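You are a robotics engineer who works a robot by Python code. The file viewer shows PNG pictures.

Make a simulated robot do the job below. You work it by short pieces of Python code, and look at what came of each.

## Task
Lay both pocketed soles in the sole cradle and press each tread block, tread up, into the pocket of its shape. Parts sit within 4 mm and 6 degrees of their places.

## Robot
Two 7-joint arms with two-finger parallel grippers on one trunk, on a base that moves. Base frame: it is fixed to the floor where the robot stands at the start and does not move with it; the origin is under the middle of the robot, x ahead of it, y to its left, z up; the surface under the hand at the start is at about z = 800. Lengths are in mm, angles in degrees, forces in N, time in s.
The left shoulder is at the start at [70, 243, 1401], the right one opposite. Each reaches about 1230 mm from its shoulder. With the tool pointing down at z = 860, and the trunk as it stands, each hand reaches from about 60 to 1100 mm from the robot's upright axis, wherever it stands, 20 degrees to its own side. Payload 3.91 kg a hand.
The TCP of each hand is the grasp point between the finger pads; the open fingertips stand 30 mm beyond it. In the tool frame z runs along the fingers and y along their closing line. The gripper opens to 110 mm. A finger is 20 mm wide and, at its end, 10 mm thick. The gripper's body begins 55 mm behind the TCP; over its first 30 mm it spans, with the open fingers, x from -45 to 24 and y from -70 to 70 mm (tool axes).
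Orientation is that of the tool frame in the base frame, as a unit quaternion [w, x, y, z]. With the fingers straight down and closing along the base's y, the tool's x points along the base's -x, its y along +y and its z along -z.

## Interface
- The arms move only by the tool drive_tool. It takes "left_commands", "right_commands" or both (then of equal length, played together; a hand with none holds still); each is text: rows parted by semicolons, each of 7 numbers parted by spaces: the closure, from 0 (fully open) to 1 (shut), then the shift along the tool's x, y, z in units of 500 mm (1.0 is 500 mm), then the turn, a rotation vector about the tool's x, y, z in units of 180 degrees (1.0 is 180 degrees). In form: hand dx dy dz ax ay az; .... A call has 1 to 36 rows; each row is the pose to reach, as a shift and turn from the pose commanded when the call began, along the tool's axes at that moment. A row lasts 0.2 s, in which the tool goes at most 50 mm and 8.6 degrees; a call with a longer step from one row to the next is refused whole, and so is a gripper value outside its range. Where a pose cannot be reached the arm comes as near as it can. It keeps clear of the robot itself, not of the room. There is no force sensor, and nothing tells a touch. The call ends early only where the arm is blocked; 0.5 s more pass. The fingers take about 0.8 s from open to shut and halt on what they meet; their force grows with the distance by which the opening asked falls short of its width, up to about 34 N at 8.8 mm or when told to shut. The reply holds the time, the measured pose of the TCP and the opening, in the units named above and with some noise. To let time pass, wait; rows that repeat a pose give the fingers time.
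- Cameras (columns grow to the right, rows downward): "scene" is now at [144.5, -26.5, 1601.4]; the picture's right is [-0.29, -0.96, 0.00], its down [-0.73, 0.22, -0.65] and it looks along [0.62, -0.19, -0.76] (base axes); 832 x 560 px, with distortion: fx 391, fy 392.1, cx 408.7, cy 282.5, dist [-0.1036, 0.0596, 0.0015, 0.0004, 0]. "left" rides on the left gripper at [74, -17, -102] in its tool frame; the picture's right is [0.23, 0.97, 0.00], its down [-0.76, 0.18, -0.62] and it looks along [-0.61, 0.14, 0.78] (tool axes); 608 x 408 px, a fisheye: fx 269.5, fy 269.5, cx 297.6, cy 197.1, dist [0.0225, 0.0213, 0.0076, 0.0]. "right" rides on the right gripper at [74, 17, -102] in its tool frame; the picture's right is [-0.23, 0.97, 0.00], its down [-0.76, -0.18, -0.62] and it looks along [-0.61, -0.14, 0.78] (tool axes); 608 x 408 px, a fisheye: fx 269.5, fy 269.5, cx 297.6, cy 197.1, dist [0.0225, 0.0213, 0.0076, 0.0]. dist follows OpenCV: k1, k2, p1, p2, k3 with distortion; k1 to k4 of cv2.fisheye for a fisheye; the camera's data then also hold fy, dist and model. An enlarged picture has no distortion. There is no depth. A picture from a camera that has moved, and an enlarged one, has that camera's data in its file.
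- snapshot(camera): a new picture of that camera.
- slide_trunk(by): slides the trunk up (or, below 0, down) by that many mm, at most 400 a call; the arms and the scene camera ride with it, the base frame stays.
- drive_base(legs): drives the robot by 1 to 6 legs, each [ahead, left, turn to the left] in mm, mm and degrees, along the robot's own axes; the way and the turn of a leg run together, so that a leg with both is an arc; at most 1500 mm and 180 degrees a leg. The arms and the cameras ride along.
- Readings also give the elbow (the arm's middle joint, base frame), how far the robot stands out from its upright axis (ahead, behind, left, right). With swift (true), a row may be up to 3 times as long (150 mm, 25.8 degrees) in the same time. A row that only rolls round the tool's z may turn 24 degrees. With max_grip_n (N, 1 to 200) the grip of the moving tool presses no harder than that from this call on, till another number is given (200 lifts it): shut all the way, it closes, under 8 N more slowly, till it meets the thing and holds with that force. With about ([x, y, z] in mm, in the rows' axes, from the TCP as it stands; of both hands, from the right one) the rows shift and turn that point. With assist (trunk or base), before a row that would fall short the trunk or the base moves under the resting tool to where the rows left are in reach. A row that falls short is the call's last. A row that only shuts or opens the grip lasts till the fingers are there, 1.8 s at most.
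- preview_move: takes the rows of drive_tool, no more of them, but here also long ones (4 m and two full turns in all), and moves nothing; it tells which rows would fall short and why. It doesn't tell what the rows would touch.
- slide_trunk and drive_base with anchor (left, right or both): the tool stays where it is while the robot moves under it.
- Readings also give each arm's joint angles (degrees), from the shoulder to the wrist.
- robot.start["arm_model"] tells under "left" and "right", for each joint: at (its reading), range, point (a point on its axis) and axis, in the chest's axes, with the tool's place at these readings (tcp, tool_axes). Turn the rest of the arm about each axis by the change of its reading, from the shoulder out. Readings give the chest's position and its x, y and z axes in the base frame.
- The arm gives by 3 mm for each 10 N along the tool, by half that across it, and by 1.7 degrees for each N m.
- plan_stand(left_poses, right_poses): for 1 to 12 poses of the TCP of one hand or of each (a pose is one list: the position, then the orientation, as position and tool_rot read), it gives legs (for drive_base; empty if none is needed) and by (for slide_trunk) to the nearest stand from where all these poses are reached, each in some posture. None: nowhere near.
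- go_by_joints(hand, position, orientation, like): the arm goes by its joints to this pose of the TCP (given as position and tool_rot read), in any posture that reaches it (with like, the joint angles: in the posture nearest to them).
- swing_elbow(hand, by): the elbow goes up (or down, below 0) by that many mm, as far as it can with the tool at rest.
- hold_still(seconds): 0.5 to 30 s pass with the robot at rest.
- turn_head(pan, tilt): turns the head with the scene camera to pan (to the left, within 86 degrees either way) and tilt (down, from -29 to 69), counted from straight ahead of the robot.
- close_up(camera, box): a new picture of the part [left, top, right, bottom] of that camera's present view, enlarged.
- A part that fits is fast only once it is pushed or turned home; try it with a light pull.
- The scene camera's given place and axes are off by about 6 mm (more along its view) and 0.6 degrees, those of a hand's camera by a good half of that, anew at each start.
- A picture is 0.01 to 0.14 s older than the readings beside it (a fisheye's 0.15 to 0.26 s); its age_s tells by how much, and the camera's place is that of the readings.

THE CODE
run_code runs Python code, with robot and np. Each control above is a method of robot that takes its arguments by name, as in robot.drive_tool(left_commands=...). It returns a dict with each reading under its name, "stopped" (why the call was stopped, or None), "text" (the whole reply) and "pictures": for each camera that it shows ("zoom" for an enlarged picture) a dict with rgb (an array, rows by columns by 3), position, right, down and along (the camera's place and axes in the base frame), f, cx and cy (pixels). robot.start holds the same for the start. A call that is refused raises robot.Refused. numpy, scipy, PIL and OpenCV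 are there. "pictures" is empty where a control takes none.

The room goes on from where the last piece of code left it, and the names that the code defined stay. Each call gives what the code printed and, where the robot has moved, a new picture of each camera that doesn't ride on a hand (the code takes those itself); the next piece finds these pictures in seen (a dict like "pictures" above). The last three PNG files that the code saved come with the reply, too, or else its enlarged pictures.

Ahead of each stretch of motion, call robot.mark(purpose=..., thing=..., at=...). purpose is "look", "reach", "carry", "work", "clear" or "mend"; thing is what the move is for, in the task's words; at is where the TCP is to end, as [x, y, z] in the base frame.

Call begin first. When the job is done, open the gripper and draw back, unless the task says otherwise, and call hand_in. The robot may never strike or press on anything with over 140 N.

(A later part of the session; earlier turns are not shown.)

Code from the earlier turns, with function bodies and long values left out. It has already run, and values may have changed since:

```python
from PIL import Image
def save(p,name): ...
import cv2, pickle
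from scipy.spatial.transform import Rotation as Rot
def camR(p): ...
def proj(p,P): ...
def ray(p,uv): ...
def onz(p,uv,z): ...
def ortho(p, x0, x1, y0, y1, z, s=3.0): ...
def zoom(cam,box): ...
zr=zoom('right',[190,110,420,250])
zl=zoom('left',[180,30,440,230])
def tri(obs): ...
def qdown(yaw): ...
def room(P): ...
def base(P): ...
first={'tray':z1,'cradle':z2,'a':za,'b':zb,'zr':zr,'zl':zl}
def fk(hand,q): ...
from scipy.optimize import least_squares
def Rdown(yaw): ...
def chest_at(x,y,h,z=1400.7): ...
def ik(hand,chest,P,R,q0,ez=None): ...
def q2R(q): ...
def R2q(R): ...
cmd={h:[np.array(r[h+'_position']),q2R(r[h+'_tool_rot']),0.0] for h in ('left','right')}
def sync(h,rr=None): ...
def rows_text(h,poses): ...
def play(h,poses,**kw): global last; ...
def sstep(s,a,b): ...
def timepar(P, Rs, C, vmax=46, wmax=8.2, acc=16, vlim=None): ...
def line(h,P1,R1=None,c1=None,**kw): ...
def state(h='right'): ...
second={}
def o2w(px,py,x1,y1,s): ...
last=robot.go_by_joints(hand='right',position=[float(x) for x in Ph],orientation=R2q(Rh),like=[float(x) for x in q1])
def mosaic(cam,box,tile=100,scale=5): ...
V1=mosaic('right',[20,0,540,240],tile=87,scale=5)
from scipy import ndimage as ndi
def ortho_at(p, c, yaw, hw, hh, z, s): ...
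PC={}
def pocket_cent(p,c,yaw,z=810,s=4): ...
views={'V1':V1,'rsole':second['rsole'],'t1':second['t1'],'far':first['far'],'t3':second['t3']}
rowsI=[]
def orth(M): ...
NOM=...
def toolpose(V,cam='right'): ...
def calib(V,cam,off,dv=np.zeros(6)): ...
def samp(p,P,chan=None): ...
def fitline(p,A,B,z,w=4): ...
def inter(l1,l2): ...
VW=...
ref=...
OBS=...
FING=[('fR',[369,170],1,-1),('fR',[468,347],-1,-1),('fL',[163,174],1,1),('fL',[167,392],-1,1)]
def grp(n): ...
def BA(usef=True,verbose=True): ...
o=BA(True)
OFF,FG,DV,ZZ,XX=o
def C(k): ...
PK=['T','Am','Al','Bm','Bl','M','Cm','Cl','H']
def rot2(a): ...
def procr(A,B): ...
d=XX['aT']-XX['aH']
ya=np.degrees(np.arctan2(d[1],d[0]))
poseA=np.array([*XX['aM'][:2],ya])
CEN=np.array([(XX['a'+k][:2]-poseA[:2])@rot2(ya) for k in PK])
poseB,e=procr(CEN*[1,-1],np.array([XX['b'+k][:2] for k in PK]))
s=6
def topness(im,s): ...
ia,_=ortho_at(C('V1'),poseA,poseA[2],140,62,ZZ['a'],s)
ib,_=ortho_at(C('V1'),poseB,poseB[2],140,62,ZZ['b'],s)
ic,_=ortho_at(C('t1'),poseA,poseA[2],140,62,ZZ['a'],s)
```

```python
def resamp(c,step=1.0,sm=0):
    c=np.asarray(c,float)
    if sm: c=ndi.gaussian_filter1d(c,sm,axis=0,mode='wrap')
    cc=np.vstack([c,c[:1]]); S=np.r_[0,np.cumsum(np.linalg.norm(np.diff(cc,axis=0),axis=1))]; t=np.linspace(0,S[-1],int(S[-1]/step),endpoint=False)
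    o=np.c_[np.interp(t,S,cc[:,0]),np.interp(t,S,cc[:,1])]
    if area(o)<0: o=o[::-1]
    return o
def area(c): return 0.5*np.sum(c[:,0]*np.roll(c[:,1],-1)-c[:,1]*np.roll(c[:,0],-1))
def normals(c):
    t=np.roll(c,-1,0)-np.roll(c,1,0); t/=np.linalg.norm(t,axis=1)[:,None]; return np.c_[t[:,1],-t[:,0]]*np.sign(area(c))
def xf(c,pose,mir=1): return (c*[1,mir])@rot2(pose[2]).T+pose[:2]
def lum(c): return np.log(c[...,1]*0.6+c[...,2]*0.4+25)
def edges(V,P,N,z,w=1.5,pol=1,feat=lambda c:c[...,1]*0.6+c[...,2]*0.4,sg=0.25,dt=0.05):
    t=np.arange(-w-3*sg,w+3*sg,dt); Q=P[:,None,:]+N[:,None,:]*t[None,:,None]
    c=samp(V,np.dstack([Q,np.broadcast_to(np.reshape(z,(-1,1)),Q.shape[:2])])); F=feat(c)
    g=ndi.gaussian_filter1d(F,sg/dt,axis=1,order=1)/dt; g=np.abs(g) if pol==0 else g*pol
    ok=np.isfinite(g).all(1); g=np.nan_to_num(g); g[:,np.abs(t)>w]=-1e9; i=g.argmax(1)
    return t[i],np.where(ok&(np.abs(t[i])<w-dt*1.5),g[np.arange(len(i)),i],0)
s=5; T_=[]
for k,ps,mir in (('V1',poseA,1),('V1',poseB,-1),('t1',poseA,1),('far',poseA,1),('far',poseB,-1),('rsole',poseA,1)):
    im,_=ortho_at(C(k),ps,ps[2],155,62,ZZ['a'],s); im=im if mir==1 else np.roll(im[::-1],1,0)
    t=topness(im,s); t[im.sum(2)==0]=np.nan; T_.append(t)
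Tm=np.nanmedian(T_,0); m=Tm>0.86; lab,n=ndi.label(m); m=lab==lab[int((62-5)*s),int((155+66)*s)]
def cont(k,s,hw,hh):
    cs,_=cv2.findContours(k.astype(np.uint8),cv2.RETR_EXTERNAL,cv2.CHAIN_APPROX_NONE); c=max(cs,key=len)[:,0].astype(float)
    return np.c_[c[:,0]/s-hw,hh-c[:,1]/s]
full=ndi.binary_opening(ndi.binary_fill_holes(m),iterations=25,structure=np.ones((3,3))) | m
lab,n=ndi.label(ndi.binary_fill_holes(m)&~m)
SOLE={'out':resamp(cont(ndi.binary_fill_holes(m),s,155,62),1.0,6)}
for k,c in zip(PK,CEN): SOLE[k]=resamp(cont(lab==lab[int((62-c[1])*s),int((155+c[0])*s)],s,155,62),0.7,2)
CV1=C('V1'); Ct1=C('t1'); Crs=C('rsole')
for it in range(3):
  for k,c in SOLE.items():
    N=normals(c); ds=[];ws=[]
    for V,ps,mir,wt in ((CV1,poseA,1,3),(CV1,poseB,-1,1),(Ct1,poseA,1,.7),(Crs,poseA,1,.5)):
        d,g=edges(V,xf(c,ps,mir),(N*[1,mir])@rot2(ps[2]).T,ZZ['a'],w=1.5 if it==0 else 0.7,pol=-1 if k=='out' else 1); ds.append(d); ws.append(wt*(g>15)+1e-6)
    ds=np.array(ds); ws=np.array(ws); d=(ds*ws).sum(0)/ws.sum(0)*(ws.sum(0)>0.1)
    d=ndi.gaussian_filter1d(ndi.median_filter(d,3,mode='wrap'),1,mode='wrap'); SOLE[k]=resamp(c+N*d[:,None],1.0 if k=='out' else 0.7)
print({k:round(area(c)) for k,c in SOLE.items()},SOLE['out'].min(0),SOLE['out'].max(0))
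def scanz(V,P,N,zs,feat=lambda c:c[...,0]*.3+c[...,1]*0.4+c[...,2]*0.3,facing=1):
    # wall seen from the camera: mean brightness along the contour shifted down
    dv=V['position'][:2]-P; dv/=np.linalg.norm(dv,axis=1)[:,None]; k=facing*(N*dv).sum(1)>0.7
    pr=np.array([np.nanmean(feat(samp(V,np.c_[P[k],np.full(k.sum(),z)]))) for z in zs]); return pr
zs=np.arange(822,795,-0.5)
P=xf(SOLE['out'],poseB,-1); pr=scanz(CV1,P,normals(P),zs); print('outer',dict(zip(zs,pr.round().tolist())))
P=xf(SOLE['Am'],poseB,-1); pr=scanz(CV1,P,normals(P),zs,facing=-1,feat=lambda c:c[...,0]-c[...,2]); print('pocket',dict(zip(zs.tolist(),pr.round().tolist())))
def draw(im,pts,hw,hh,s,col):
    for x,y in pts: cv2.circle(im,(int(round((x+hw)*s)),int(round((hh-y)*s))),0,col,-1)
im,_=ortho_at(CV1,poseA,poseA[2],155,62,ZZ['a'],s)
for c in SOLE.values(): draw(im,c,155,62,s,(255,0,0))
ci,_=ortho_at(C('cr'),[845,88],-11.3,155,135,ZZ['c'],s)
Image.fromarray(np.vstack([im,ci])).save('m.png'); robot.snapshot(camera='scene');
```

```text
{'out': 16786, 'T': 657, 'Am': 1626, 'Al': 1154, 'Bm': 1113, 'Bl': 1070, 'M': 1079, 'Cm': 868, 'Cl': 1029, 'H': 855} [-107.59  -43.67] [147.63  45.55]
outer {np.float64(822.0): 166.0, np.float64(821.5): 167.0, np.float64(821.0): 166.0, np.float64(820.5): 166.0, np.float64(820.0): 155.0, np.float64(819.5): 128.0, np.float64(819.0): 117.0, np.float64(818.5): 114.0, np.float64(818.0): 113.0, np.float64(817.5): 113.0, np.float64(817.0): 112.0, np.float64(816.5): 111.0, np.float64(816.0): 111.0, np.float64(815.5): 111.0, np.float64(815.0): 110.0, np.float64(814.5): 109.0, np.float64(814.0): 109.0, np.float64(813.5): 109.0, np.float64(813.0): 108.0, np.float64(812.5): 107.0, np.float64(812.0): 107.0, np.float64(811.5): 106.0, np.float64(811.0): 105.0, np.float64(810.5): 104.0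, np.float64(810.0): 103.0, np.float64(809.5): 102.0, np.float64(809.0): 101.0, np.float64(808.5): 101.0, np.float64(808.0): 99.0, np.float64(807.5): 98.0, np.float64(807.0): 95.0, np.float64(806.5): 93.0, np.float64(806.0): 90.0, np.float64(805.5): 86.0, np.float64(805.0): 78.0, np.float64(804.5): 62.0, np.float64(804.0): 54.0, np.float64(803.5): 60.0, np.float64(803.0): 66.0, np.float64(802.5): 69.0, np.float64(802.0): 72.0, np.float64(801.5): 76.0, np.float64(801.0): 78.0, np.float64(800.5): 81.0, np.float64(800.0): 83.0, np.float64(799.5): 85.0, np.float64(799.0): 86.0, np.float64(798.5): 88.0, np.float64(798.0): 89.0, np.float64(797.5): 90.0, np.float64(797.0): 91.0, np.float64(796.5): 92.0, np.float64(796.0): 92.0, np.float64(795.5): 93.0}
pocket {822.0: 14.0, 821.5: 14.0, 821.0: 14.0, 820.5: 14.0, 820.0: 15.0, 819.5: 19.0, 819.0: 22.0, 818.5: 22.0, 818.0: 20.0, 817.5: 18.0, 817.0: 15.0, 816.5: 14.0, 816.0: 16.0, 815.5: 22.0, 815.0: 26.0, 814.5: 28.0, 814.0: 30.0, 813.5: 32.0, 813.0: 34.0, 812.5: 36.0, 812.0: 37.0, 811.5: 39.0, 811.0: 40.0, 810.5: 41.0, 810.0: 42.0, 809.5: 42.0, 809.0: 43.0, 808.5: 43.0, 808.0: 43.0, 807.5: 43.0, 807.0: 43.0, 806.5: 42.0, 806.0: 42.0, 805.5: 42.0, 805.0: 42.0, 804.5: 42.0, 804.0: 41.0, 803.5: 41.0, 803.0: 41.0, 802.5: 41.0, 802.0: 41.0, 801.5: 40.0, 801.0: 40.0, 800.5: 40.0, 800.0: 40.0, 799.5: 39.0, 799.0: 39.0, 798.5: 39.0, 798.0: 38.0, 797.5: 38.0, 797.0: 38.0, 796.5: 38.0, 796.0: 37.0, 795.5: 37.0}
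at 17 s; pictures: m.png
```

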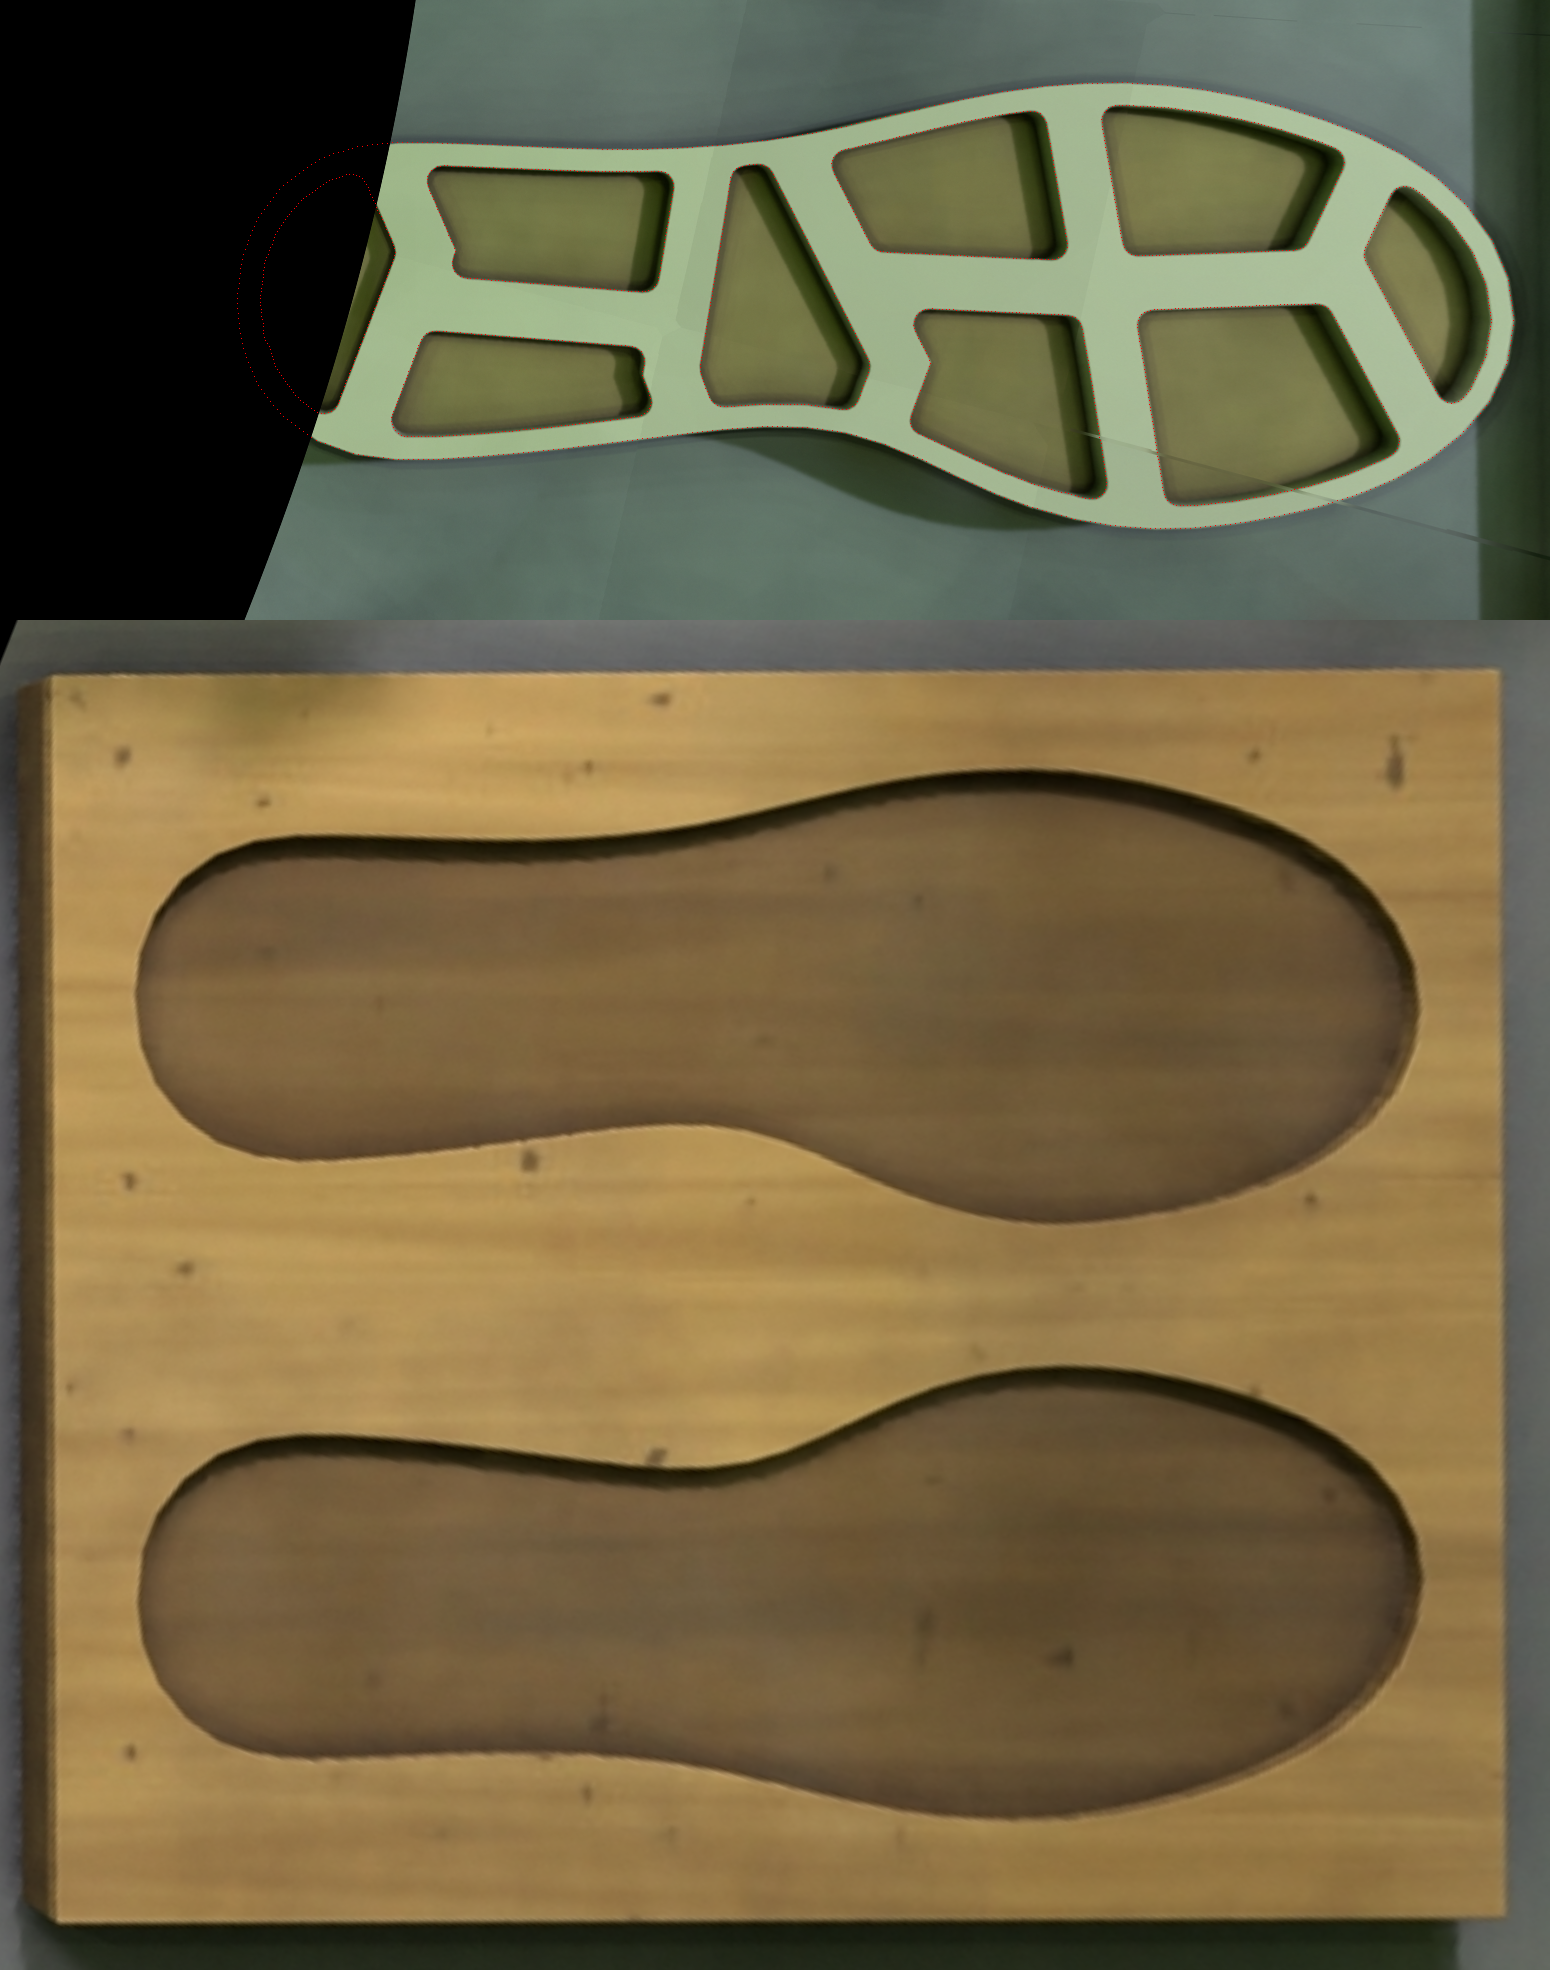

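View /workdir/runs/start0/m.png

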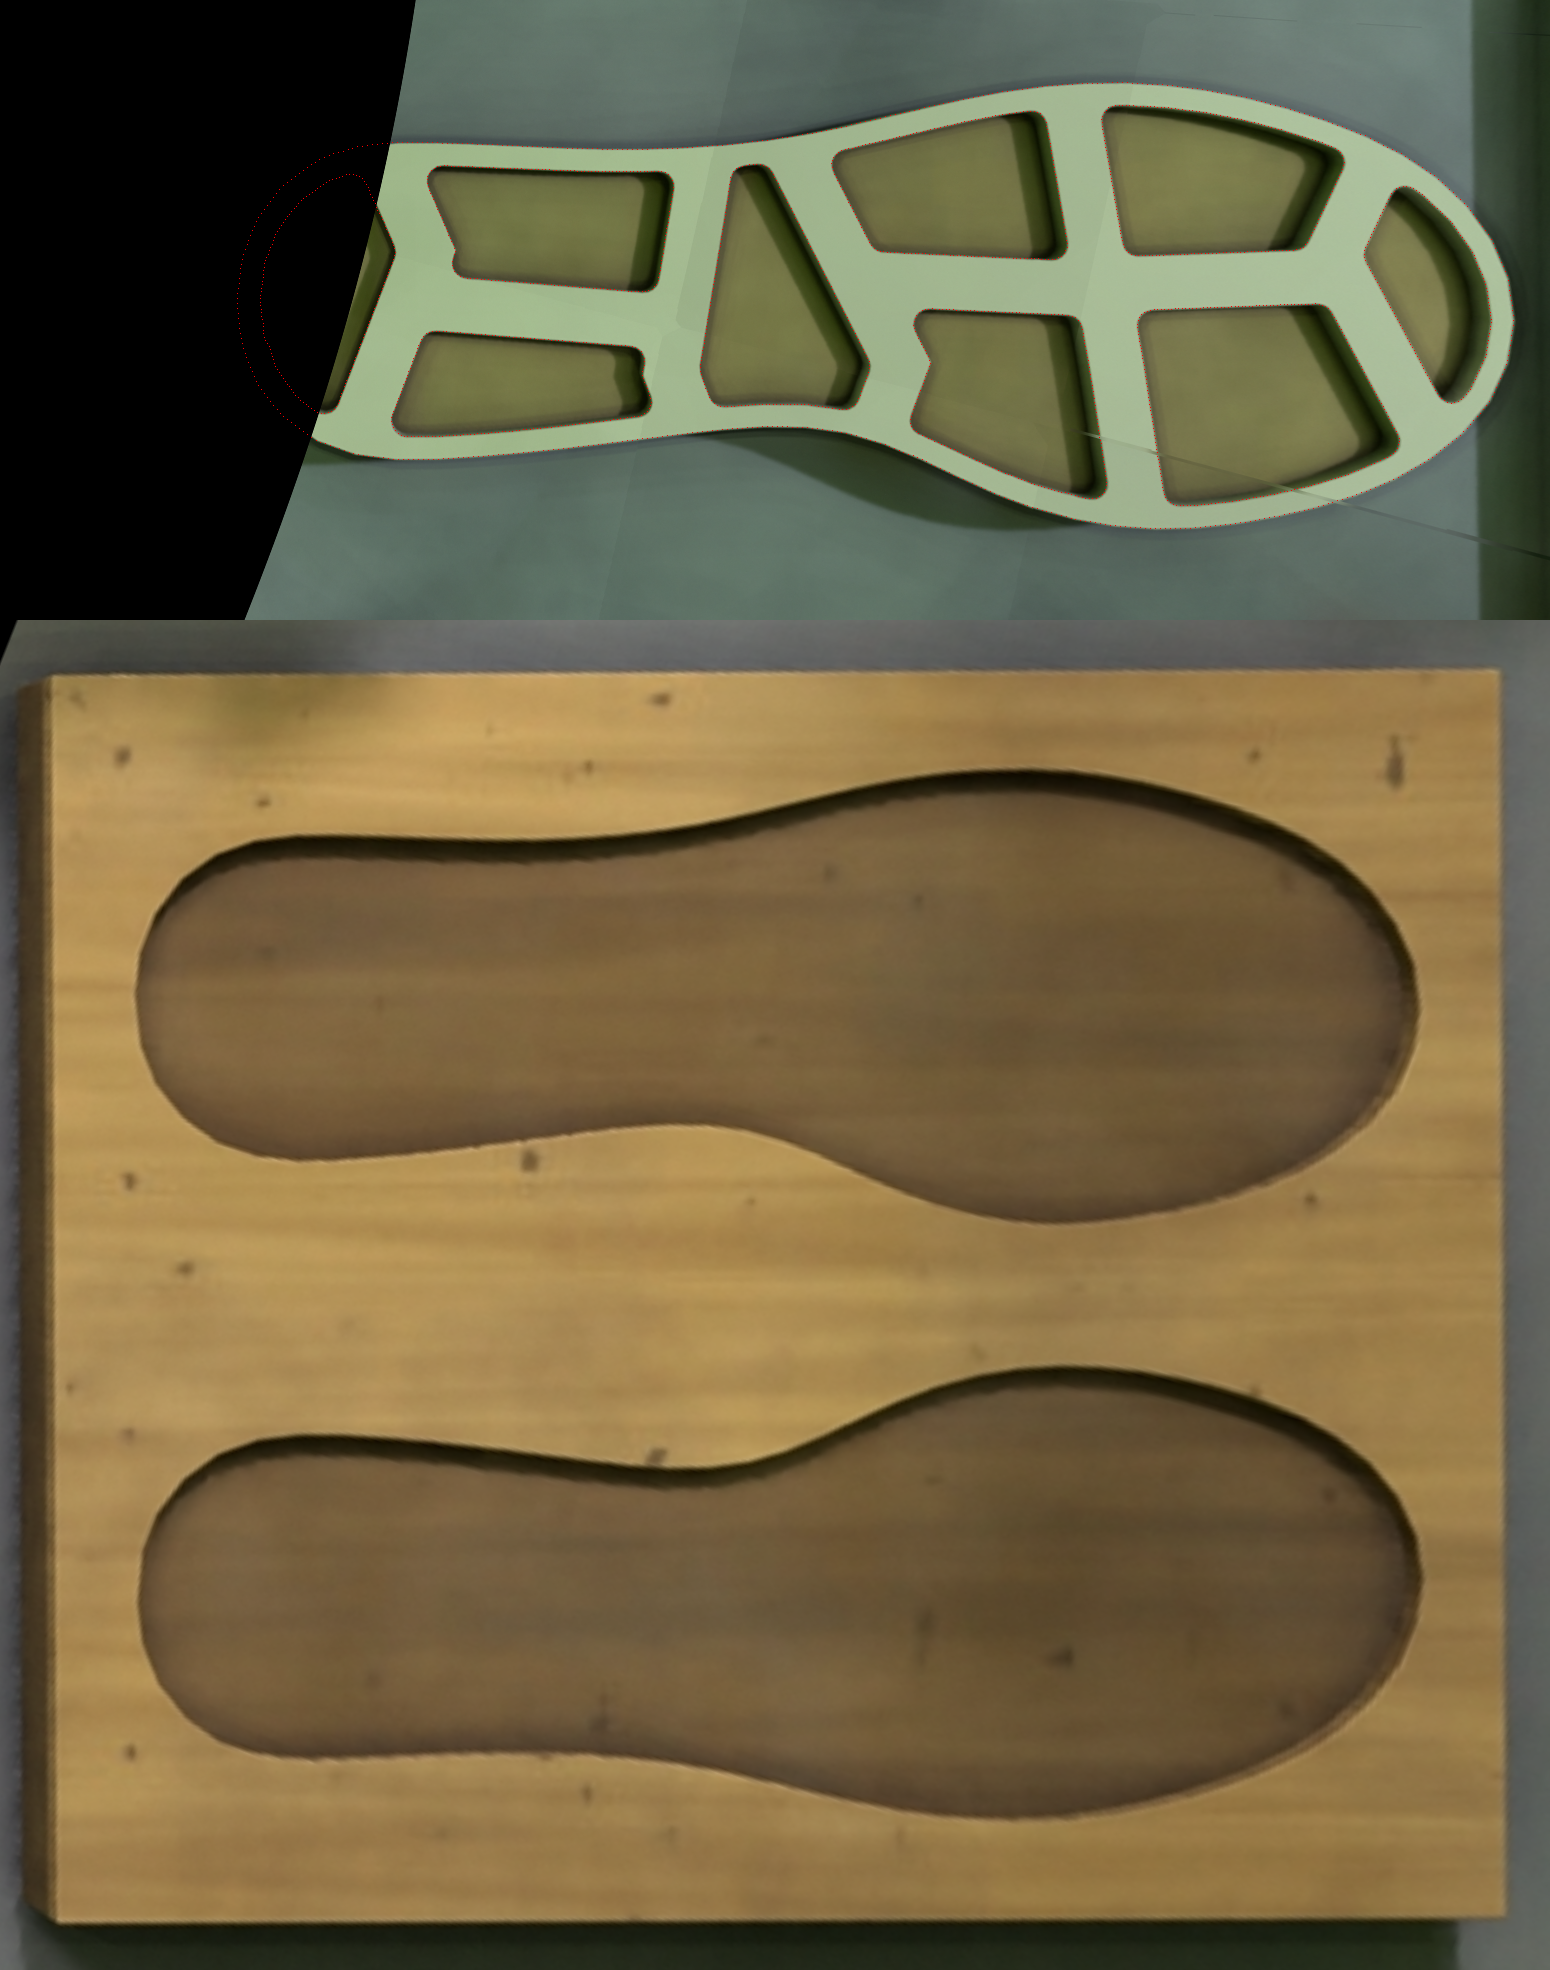

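```python
def fit2d(V,c,N,pose,z,pol,feat,ws=(4,2,1,0.7),gmin=10,fitoff=False,off=0.,mask=None,sg=0.25):
    pose=np.array(pose,float)
    for w in ws:
        P=xf(c+N*off,pose); Nw=N@rot2(pose[2]).T
        d,g=edges(V,P,Nw,z,w=w,pol=pol,feat=feat,sg=sg); k=g>gmin
        if mask is not None: k&=mask(P)
        r_=P-pose[:2]; J=np.c_[Nw,np.radians(1)*(r_[:,0]*Nw[:,1]-r_[:,1]*Nw[:,0])]
        if fitoff: J=np.c_[J,np.ones(len(J))]
        wt=k*1.0
        for it in range(8):
            x=np.linalg.lstsq(J*wt[:,None],d*wt,rcond=None)[0]; e=d-J@x; sc=max(0.08,1.5*np.median(np.abs(e[k]))); wt=k/np.sqrt(1+(e/sc)**2)/np.sqrt(1+(e/sc/2)**2)
        pose+=x[:3]
        if fitoff: off+=x[3]
    return pose,off,(int(k.sum()),len(k),round(float(np.median(np.abs(e[k]))),3))
fR_=lambda c:c[...,0]
OUT={1:SOLE['out'],-1:(SOLE['out']*[1,-1])[::-1]}
def cr2w(px,py): return np.array([845,88])+rot2(-11.3)@[px/5-155,135-(py-620)/5]
REC={}
for mir,py in ((1,1008),(-1,1580)):
    for k in ('cr','cr6'):
        ps=[*cr2w(136+108.4*5,py+mir*10),-11.3]
        ps,of,q=fit2d(C(k),OUT[mir],normals(OUT[mir]),ps,ZZ['c'],1,fR_,ws=(6,4,2,1,.7),fitoff=True); print(mir,k,ps,of,q)
        if k=='cr': REC[mir]=ps; RO=of
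zs=np.arange(824,808,-0.5)
for k in ('cr6','lcr'):
  for mir in (1,-1):
    P=xf(OUT[mir]+normals(OUT[mir])*RO,REC[mir]); V=C(k)
    if k=='cr6':
        ps,of,q=fit2d(V,OUT[mir],normals(OUT[mir]),REC[mir],ZZ['c'],1,fR_,fitoff=True); P=xf(OUT[mir]+normals(OUT[mir])*of,ps)
    print(k,mir,list(zip(zs.tolist(),scanz(V,P,normals(P),zs,facing=-1,feat=fR_).round().tolist())))
lz=zoom('left',[255,85,335,125]); save(lz,'a.png'); print(lz['f'])
c=SOLE['out']; from matplotlib.path import Path
```

```text
1 cr [837.15 148.97 -10.8 ] 0.8746677109393438 (588, 593, 0.097)
1 cr6 [837.17 148.84 -10.79] 0.9608135583387583 (592, 593, 0.05)
-1 cr [814.76  34.3  -11.39] 0.857696606672202 (581, 593, 0.094)
-1 cr6 [814.75  34.18 -11.37] 0.97104453149227 (592, 593, 0.049)
cr6 1 [(824.0, 188.0), (823.5, 189.0), (823.0, 179.0), (822.5, 148.0), (822.0, 113.0), (821.5, 93.0), (821.0, 90.0), (820.5, 90.0), (820.0, 89.0), (819.5, 87.0), (819.0, 85.0), (818.5, 80.0), (818.0, 75.0), (817.5, 73.0), (817.0, 75.0), (816.5, 78.0), (816.0, 81.0), (815.5, 85.0), (815.0, 90.0), (814.5, 95.0), (814.0, 100.0), (813.5, 105.0), (813.0, 108.0), (812.5, 111.0), (812.0, 114.0), (811.5, 116.0), (811.0, 117.0), (810.5, 118.0), (810.0, 119.0), (809.5, 120.0), (809.0, 121.0), (808.5, 122.0)]
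cr6 -1 [(824.0, 176.0), (823.5, 177.0), (823.0, 170.0), (822.5, 143.0), (822.0, 112.0), (821.5, 94.0), (821.0, 90.0), (820.5, 90.0), (820.0, 89.0), (819.5, 87.0), (819.0, 85.0), (818.5, 81.0), (818.0, 74.0), (817.5, 70.0), (817.0, 72.0), (816.5, 75.0), (816.0, 77.0), (815.5, 79.0), (815.0, 82.0), (814.5, 86.0), (814.0, 90.0), (813.5, 94.0), (813.0, 97.0), (812.5, 100.0), (812.0, 103.0), (811.5, 105.0), (811.0, 106.0), (810.5, 108.0), (810.0, 108.0), (809.5, 109.0), (809.0, 110.0), (808.5, 111.0)]
lcr 1 [(824.0, 138.0), (823.5, 129.0), (823.0, 118.0), (822.5, 110.0), (822.0, 105.0), (821.5, 102.0), (821.0, 100.0), (820.5, 96.0), (820.0, 91.0), (819.5, 85.0), (819.0, 80.0), (818.5, 78.0), (818.0, 79.0), (817.5, 82.0), (817.0, 85.0), (816.5, 88.0), (816.0, 91.0), (815.5, 93.0), (815.0, 95.0), (814.5, 96.0), (814.0, 98.0), (813.5, 99.0), (813.0, 100.0), (812.5, 100.0), (812.0, 101.0), (811.5, 102.0), (811.0, 102.0), (810.5, 103.0), (810.0, 104.0), (809.5, 104.0), (809.0, 104.0), (808.5, 104.0)]
lcr -1 [(824.0, 135.0), (823.5, 129.0), (823.0, 120.0), (822.5, 111.0), (822.0, 104.0), (821.5, 99.0), (821.0, 96.0), (820.5, 93.0), (820.0, 90.0), (819.5, 86.0), (819.0, 82.0), (818.5, 79.0), (818.0, 78.0), (817.5, 79.0), (817.0, 82.0), (816.5, 85.0), (816.0, 88.0), (815.5, 90.0), (815.0, 93.0), (814.5, 94.0), (814.0, 96.0), (813.5, 97.0), (813.0, 97.0), (812.5, 98.0), (812.0, 98.0), (811.5, 98.0), (811.0, 98.0), (810.5, 97.0), (810.0, 97.0), (809.5, 97.0), (809.0, 96.0), (808.5, 96.0)]
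1922.7
Traceback (most recent call last):
  File "code20", line 32, in <module>
    c=SOLE['out']; from matplotlib.path import Path
                   ^^^^^^^^^^^^^^^^^^^^^^^^^^^^^^^^
ModuleNotFoundError: No module named 'matplotlib'
at 17 s; pictures: a.png
```

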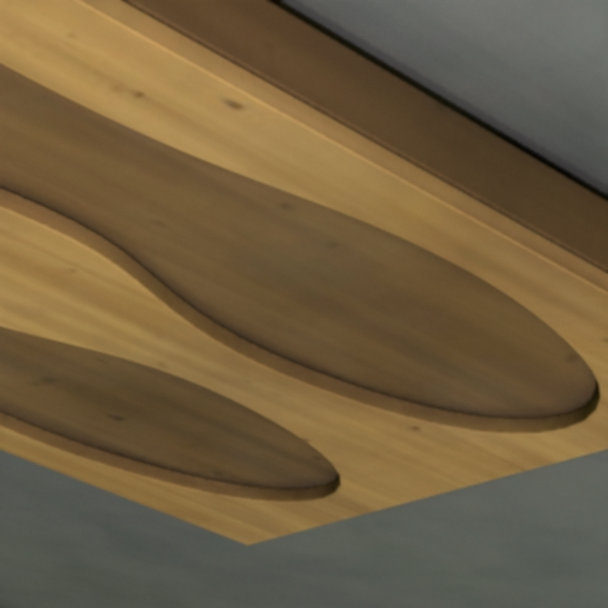

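```python
def centroid(c):
    cr=c[:,0]*np.roll(c[:,1],-1)-c[:,1]*np.roll(c[:,0],-1); return ((c+np.roll(c,-1,0))*cr[:,None]).sum(0)/(3*cr.sum())
print('com',(centroid(SOLE['out'])*area(SOLE['out'])*15-sum(centroid(SOLE[k])*area(SOLE[k])*4 for k in PK))/(area(SOLE['out'])*15-4*sum(area(SOLE[k]) for k in PK)))
def strip(c,cen,ang,hw=10):
    q=(resamp(c,0.2)-cen)@rot2(ang); q=q[np.abs(q[:,0])<=hw]; return q[:,1].min(),q[:,1].max(),q
for gx in (-8,-4,0,4):
    W_=[(round(strip(SOLE['out'],[gx,5],a)[1]-strip(SOLE['out'],[gx,5],a)[0],2),a) for a in range(-2,12)]; print(gx,W_)
ga=4; lo,hi,_=strip(SOLE['out'],[-3,5],ga); gc=np.array([-3,5])+rot2(ga)@[0,(lo+hi)/2]; print(gc,hi-lo)
GS=(gc,ga,hi-lo)
def clos(w): return 1-w/110
Pg=np.r_[xf(gc[None],poseA)[0],ZZ['a']-8+30]; Rg=Rdown(poseA[2]+ga)
def aim(P,R,V=None):
    # commanded pose that brings the true tool to P,R, from the offset now
    Pn,Rn=(V['P'],V['R']) if V is not None else (np.array(last['right_position']),q2R(last['right_tool_rot']))
    return np.array(P)+cmd['right'][0]-Pn, R@Rn.T@cmd['right'][1]
def descend(P1,R1,c1=None,frac=0.55,**kw):
    P0,R0,c0=cmd['right']; c1=c0 if c1 is None else c1; s=np.linspace(0,1,300); a=sstep(s,0,frac)
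    P=np.c_[P0[:2]+(P1[:2]-P0[:2])*a[:,None],P0[2]+(P1[2]-P0[2])*s]; rv=Rot.from_matrix(R1@R0.T).as_rotvec()
    return timepar(P,Rot.from_rotvec(rv*a[:,None])*Rot.from_matrix(R0),c0+(c1-c0)*a,**kw)
Pc,Rc_=aim(Pg,Rg,CV1); print(Pg,Pc)
robot.mark(purpose='reach',thing='near pocketed sole',at=[float(x) for x in Pg])
ps=descend(Pc,Rc_,clos(76),vmax=30,acc=10); print(len(ps))
play('right',ps); state(); print(np.array(last['right_position'])-Pg)
V2=mosaic('right',[140,0,460,240],tile=110,scale=4); CV2=calib(V2,'right',OFF['right'])
Image.fromarray(V2['rgb']).resize((960,720)).save('a.png')
```

```text
com [26.04  2.19]
-8 [(np.float64(60.24), -2), (np.float64(59.72), -1), (np.float64(59.21), 0), (np.float64(58.75), 1), (np.float64(58.29), 2), (np.float64(57.87), 3), (np.float64(57.73), 4), (np.float64(57.76), 5), (np.float64(58.2), 6), (np.float64(58.65), 7), (np.float64(59.18), 8), (np.float64(59.74), 9), (np.float64(60.25), 10), (np.float64(60.85), 11)]
-4 [(np.float64(60.47), -2), (np.float64(59.92), -1), (np.float64(59.45), 0), (np.float64(58.94), 1), (np.float64(58.57), 2), (np.float64(58.62), 3), (np.float64(58.67), 4), (np.float64(58.71), 5), (np.float64(58.81), 6), (np.float64(59.33), 7), (np.float64(59.81), 8), (np.float64(60.38), 9), (np.float64(60.94), 10), (np.float64(61.55), 11)]
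0 [(np.float64(60.86), -2), (np.float64(60.3), -1), (np.float64(59.92), 0), (np.float64(59.86), 1), (np.float64(59.85), 2), (np.float64(59.86), 3), (np.float64(59.89), 4), (np.float64(59.98), 5), (np.float64(60.02), 6), (np.float64(60.15), 7), (np.float64(60.72), 8), (np.float64(61.35), 9), (np.float64(61.98), 10), (np.float64(62.66), 11)]
4 [(np.float64(61.42), -2), (np.float64(61.32), -1), (np.float64(61.31), 0), (np.float64(61.31), 1), (np.float64(61.37), 2), (np.float64(61.46), 3), (np.float64(61.58), 4), (np.float64(61.75), 5), (np.float64(61.91), 6), (np.float64(62.09), 7), (np.float64(62.3), 8), (np.float64(62.86), 9), (np.float64(63.52), 10), (np.float64(64.19), 11)]
[-3.    4.95] 58.958218626580354
[ 871.22 -522.36  841.31] [ 870.45 -522.51  841.64]
7
right t 19.1 P [869.1, -521.5, 841.8] err [-1.35  1.01  0.16] rpy [ 0.32  0.18 84.32] rerr [ 0.03  0.27 -0.05] open 76.3 q [-9.3, 62.8, -1.2, 88.1, 62.8, -78.6, -85.5] elb [ 469. -390. 1149.]
[-2.12  0.86  0.49]
at 19 s; pictures: scene, a.png
```

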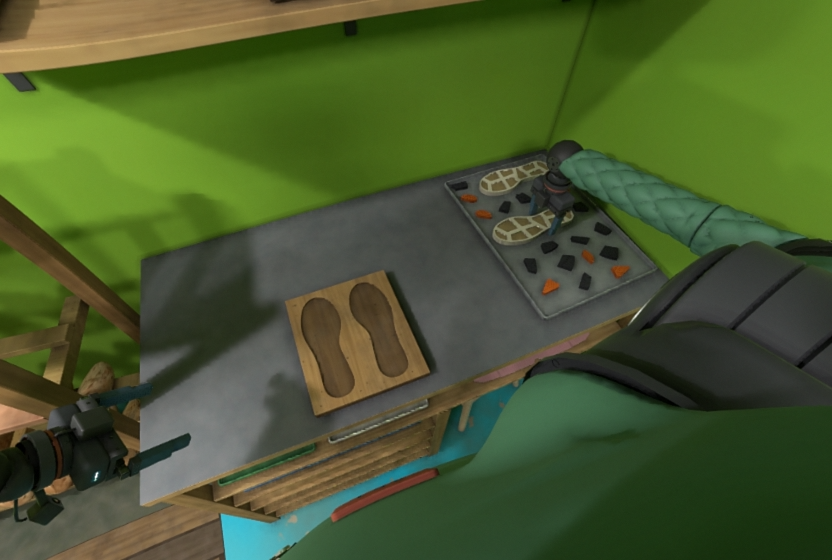

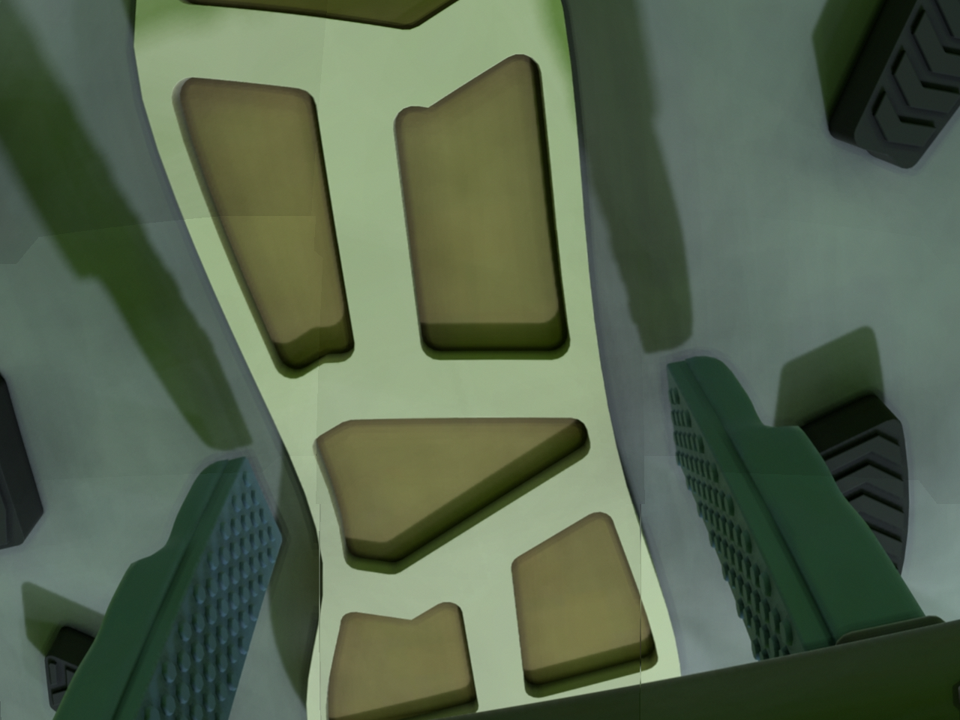

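```python
def fit6(items,R,t,ws=(3,1.5,0.8,0.6),prior=None,gmin=10,verbose=False):
    # items: (view, pts2d, normals2d, zlocal, pol, feat, mask, weight); object pose R,t
    R=R.copy(); t=np.array(t,float); R00,t00=R.copy(),t.copy()
    for w in ws:
        data=[]
        for V,c,N,zl_,pol,feat,mask,wt in items:
            Vo=dict(V); Vo['position']=R.T@(V['position']-t)
            for a in('right','down','along'): Vo[a]=R.T@V[a]
            d,g=edges(Vo,c,N,zl_,w=w,pol=pol,feat=feat); k=g>gmin
            if mask is not None: k&=mask(np.c_[c,np.full(len(c),zl_)]@R.T+t)
            Q=np.c_[c+N*d[:,None],np.full(len(c),zl_)][k]@R.T+t
            data.append((V['position'],Q-V['position'],c[k],N[k],zl_,wt))
        def f(x,det=False):
            R1=Rot.from_rotvec(np.radians(x[3:])).as_matrix()@R; t1=t+x[:3]; out=[]
            for C0,D,c,N,zl_,wt in data:
                o=R1.T@(C0-t1); d=D@R1; q=o[:2]+d[:,:2]*((zl_-o[2])/d[:,2])[:,None]; e=((q-c)*N).sum(1); out.append(e if det else e*wt/0.15)
            if det: return out
            if prior is not None: out.append(np.r_[t1-t00,np.degrees(Rot.from_matrix(R1@R00.T).as_rotvec())]/np.array(prior))
            return np.concatenate(out)
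        nres=sum(len(d[2]) for d in data)
        def rho(z):
            r=np.empty((3,len(z))); r[0]=np.log1p(z); r[1]=1/(1+z); r[2]=0*z; r[0,nres:]=z[nres:]; r[1,nres:]=1; return r
        s=least_squares(f,np.zeros(6),loss=rho,f_scale=max(1,w),diff_step=None,x_scale=1.0); E=f(s.x,True)
        R=Rot.from_rotvec(np.radians(s.x[3:])).as_matrix()@R; t=t+s.x[:3]
    return R,t,[(len(e),round(float(np.median(np.abs(e))),3) if len(e) else None) for e in E]
fS=lambda c:c[...,1]*0.6+c[...,2]*0.4
def solepts(mir,keys=None):
    cs=[];Ns=[]
    for k in (keys or SOLE):
        c=SOLE[k]; N=normals(c)*(-1 if k=='out' else 1); cs.append(c*[1,mir]); Ns.append(N*[1,mir])
    return np.vstack(cs),np.vstack(Ns)
def Rz(a): return Rot.from_euler('z',a,degrees=True).as_matrix()
def eul(R): return Rot.from_matrix(R).as_euler('xyz',degrees=True)
def handmask(V,op=None,m=2.5):
    # True where a world point is not hidden by the right hand's fingers or body
    op=V['open'] if op is None else op; Cc=V['R'].T@(V['position']-V['P'])
    boxes=[([-10-m,op/2-m,-60],[10+m,op/2+11+m,30+m]),([-10-m,-op/2-11-m,-60],[10+m,-op/2+m,30+m]),([-12-m,op/2,-60],[12+m,op/2+20+m,0]),([-12-m,-op/2-20-m,-60],[12+m,-op/2,0]),([-45,-72-m,-100],[24+m,72+m,-53])]
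    def f(P):
        Q=(P-V['P'])@V['R']; D=Q-Cc; ok=np.ones(len(P),bool)
        for lo,hi in boxes:
            t1=(np.array(lo)-Cc)/D; t2=(np.array(hi)-Cc)/D; tn=np.minimum(t1,t2).max(1); tf=np.maximum(t1,t2).min(1); ok&=~((tn<tf)&(tn<1))
        return ok
    return f
print('tcp',V2['tcp'],'cam-derived',toolpose({k:v for k,v in V2.items() if k!='tcp'})[0], V2['age_s'])
c,N=solepts(1)
R_,t_,q=fit6([(CV2,c,N,0,1,fS,handmask(CV2),1)],Rz(poseA[2]),[*poseA[:2],ZZ['a']]); print(t_,eul(R_),q,poseA,ZZ['a'])
print('in tool',CV2['R'].T@(t_-CV2['P']))
z=zoom('right',[200,135,260,195]); z_=zoom('right',[345,105,405,185]); 
for zz,sy in ((z,-1),(z_,1)):
    W=calib({**zz,'tcp':V2['tcp'],'tR':V2['tR']},'right',OFF['right']); print(zz['f'],[proj(W,W['P']+W['R']@[sx*10,sy*(76.3/2+FG[1]),30]) for sx in (1,-1)])
f2R,f2L=z,z_
Image.fromarray(np.hstack([z['rgb'],z_['rgb']])).save('a.png')
```

```text
tcp [ 869.1 -521.5  841.8] cam-derived [ 871.02 -521.66  842.03] 0.206
[ 876.49 -519.89  815.18] [-0.08 -0.02 80.57] [(1076, 0.05)] [ 876.59 -520.22   80.58] 819.3113940692805
in tool [-2.42 -6.44 26.66]
2268.1 [array([239.18, 196.1 ]), array([356.84, 445.68])]
1853.4 [array([199.61, 148.48]), array([219.4 , 386.38])]
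at 19 s; pictures: a.png
```

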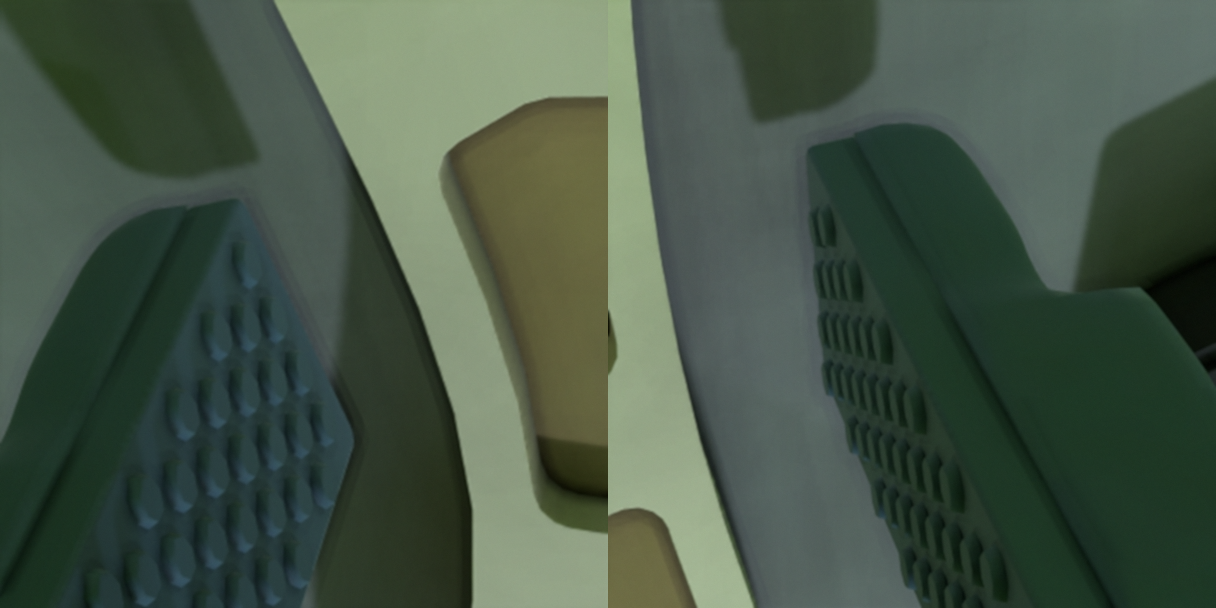

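```python
V2b=mosaic('right',[140,0,460,240],tile=110,scale=4); print(V2b['position'],V2['position'],V2b['age_s']); CV2b=calib(V2b,'right',OFF['right'])
R2_,t2_,q=fit6([(CV2b,c,N,0,1,fS,handmask(CV2b),1)],Rz(poseA[2]),[*poseA[:2],ZZ['a']]); print(t2_,eul(R2_),q)
def over(V,Ps,col=(255,0,0),im=None,rad=1):
    im=V['rgb'].copy() if im is None else im
    for u,v in proj(V,Ps):
        if np.isfinite(u) and -10<u<5000 and -10<v<5000: cv2.circle(im,(int(round(u)),int(round(v))),rad,col,-1)
    return im
im=over(CV2b,np.c_[c,0*c[:,0]]@R2_.T+t2_); im=over(CV2b,np.c_[xf(c,poseA),0*c[:,0]+ZZ['a']],(0,0,255),im)
Image.fromarray(im).resize((960,720)).save('a.png')
sz=zoom('scene',[520,195,580,245]); CS=calib(sz,'scene',OFF['scene'])
tips=np.array([[sx*10,sy*38.9,30] for sx in(1,-1) for sy in (1,-1)])
im=over(CS,tips@CV2b['R'].T+CV2b['P'],rad=2); im=over(CS,np.c_[xf(c,poseA),0*c[:,0]+ZZ['a']],(0,0,255),im); Image.fromarray(im).save('b.png')
```

```text
[ 846.6 -593.1  944.6] [ 846.6 -593.1  944.6] 0.206
[ 876.49 -519.89  815.18] [-0.07 -0.02 80.57] [(1076, 0.05)]
at 19 s; pictures: a.png, b.png
```

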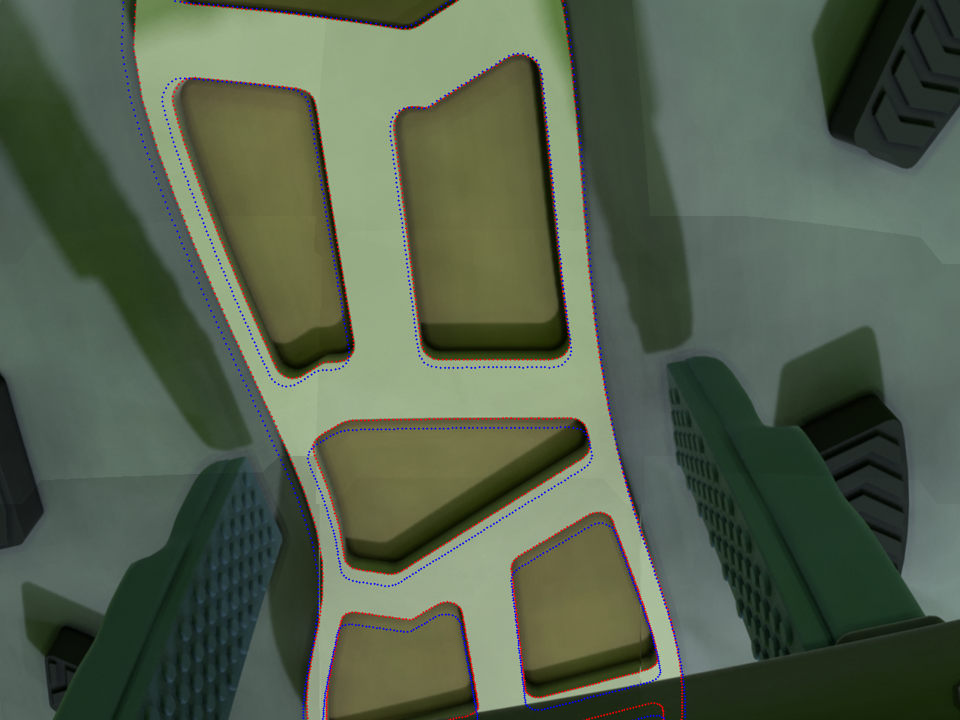

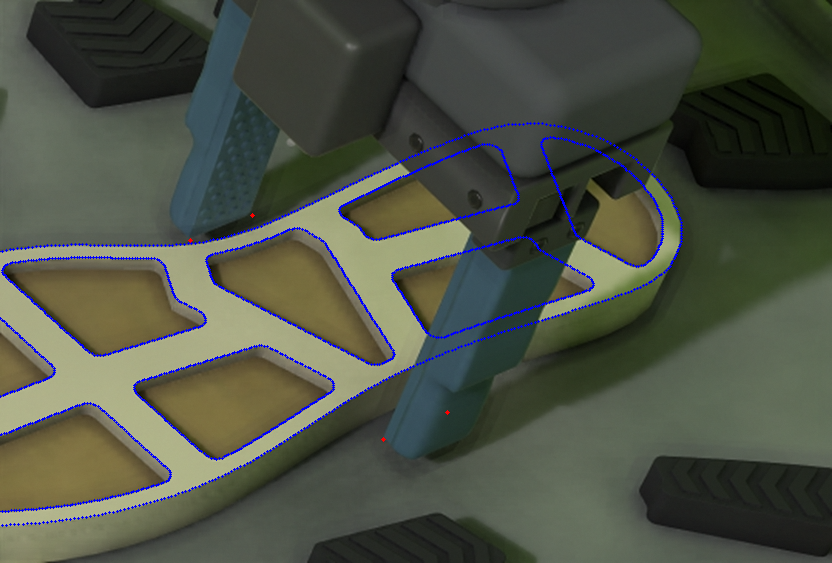

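```python
def grip(cl,**kw):
    P,R,_=cmd['right']; return play('right',[(P,R,cl)],**kw)
def settle():
    global last
    last=robot.hold_still(seconds=0.5); return last
robot.mark(purpose='reach',thing='near pocketed sole',at=[float(x) for x in Pg])
grip(1.0); state()
V3=mosaic('right',[140,0,460,240],tile=110,scale=4); CV3=calib(V3,'right',OFF['right'])
print('tcp',V3['tcp'],'cam-derived',toolpose({k:v for k,v in V3.items() if k!='tcp'})[0], V3['age_s'])
R_,t_,q=fit6([(CV3,c,N,0,1,fS,handmask(CV3),1)],Rz(poseA[2]),[*poseA[:2],ZZ['a']]); print(t_,eul(R_),q)
inh=(CV3['R'].T@R_,CV3['R'].T@(t_-CV3['P'])); print('in tool',inh[1],eul(Rdown(0)@inh[0]))
```

```text
right t 20.1 P [869.0, -521.6, 842.0] err [-1.45  0.91  0.36] rpy [ 0.24  0.09 84.32] rerr [ 0.11  0.18 -0.05] open 58.1 q [-9.3, 62.8, -1.2, 88.0, 62.9, -78.7, -85.6] elb [ 469. -390. 1149.]
tcp [ 869.  -521.6  842. ] cam-derived [ 870.93 -521.76  842.15] 0.205
[ 875.18 -520.62  819.13] [ 0.03 -0.04 80.32] [(904, 0.05)]
in tool [-1.63 -5.21 22.89] [-0.19 -0.1  -3.96]
at 20 s; pictures: scene, 098_zoom.png, 099_zoom.png, 100_zoom.png
```

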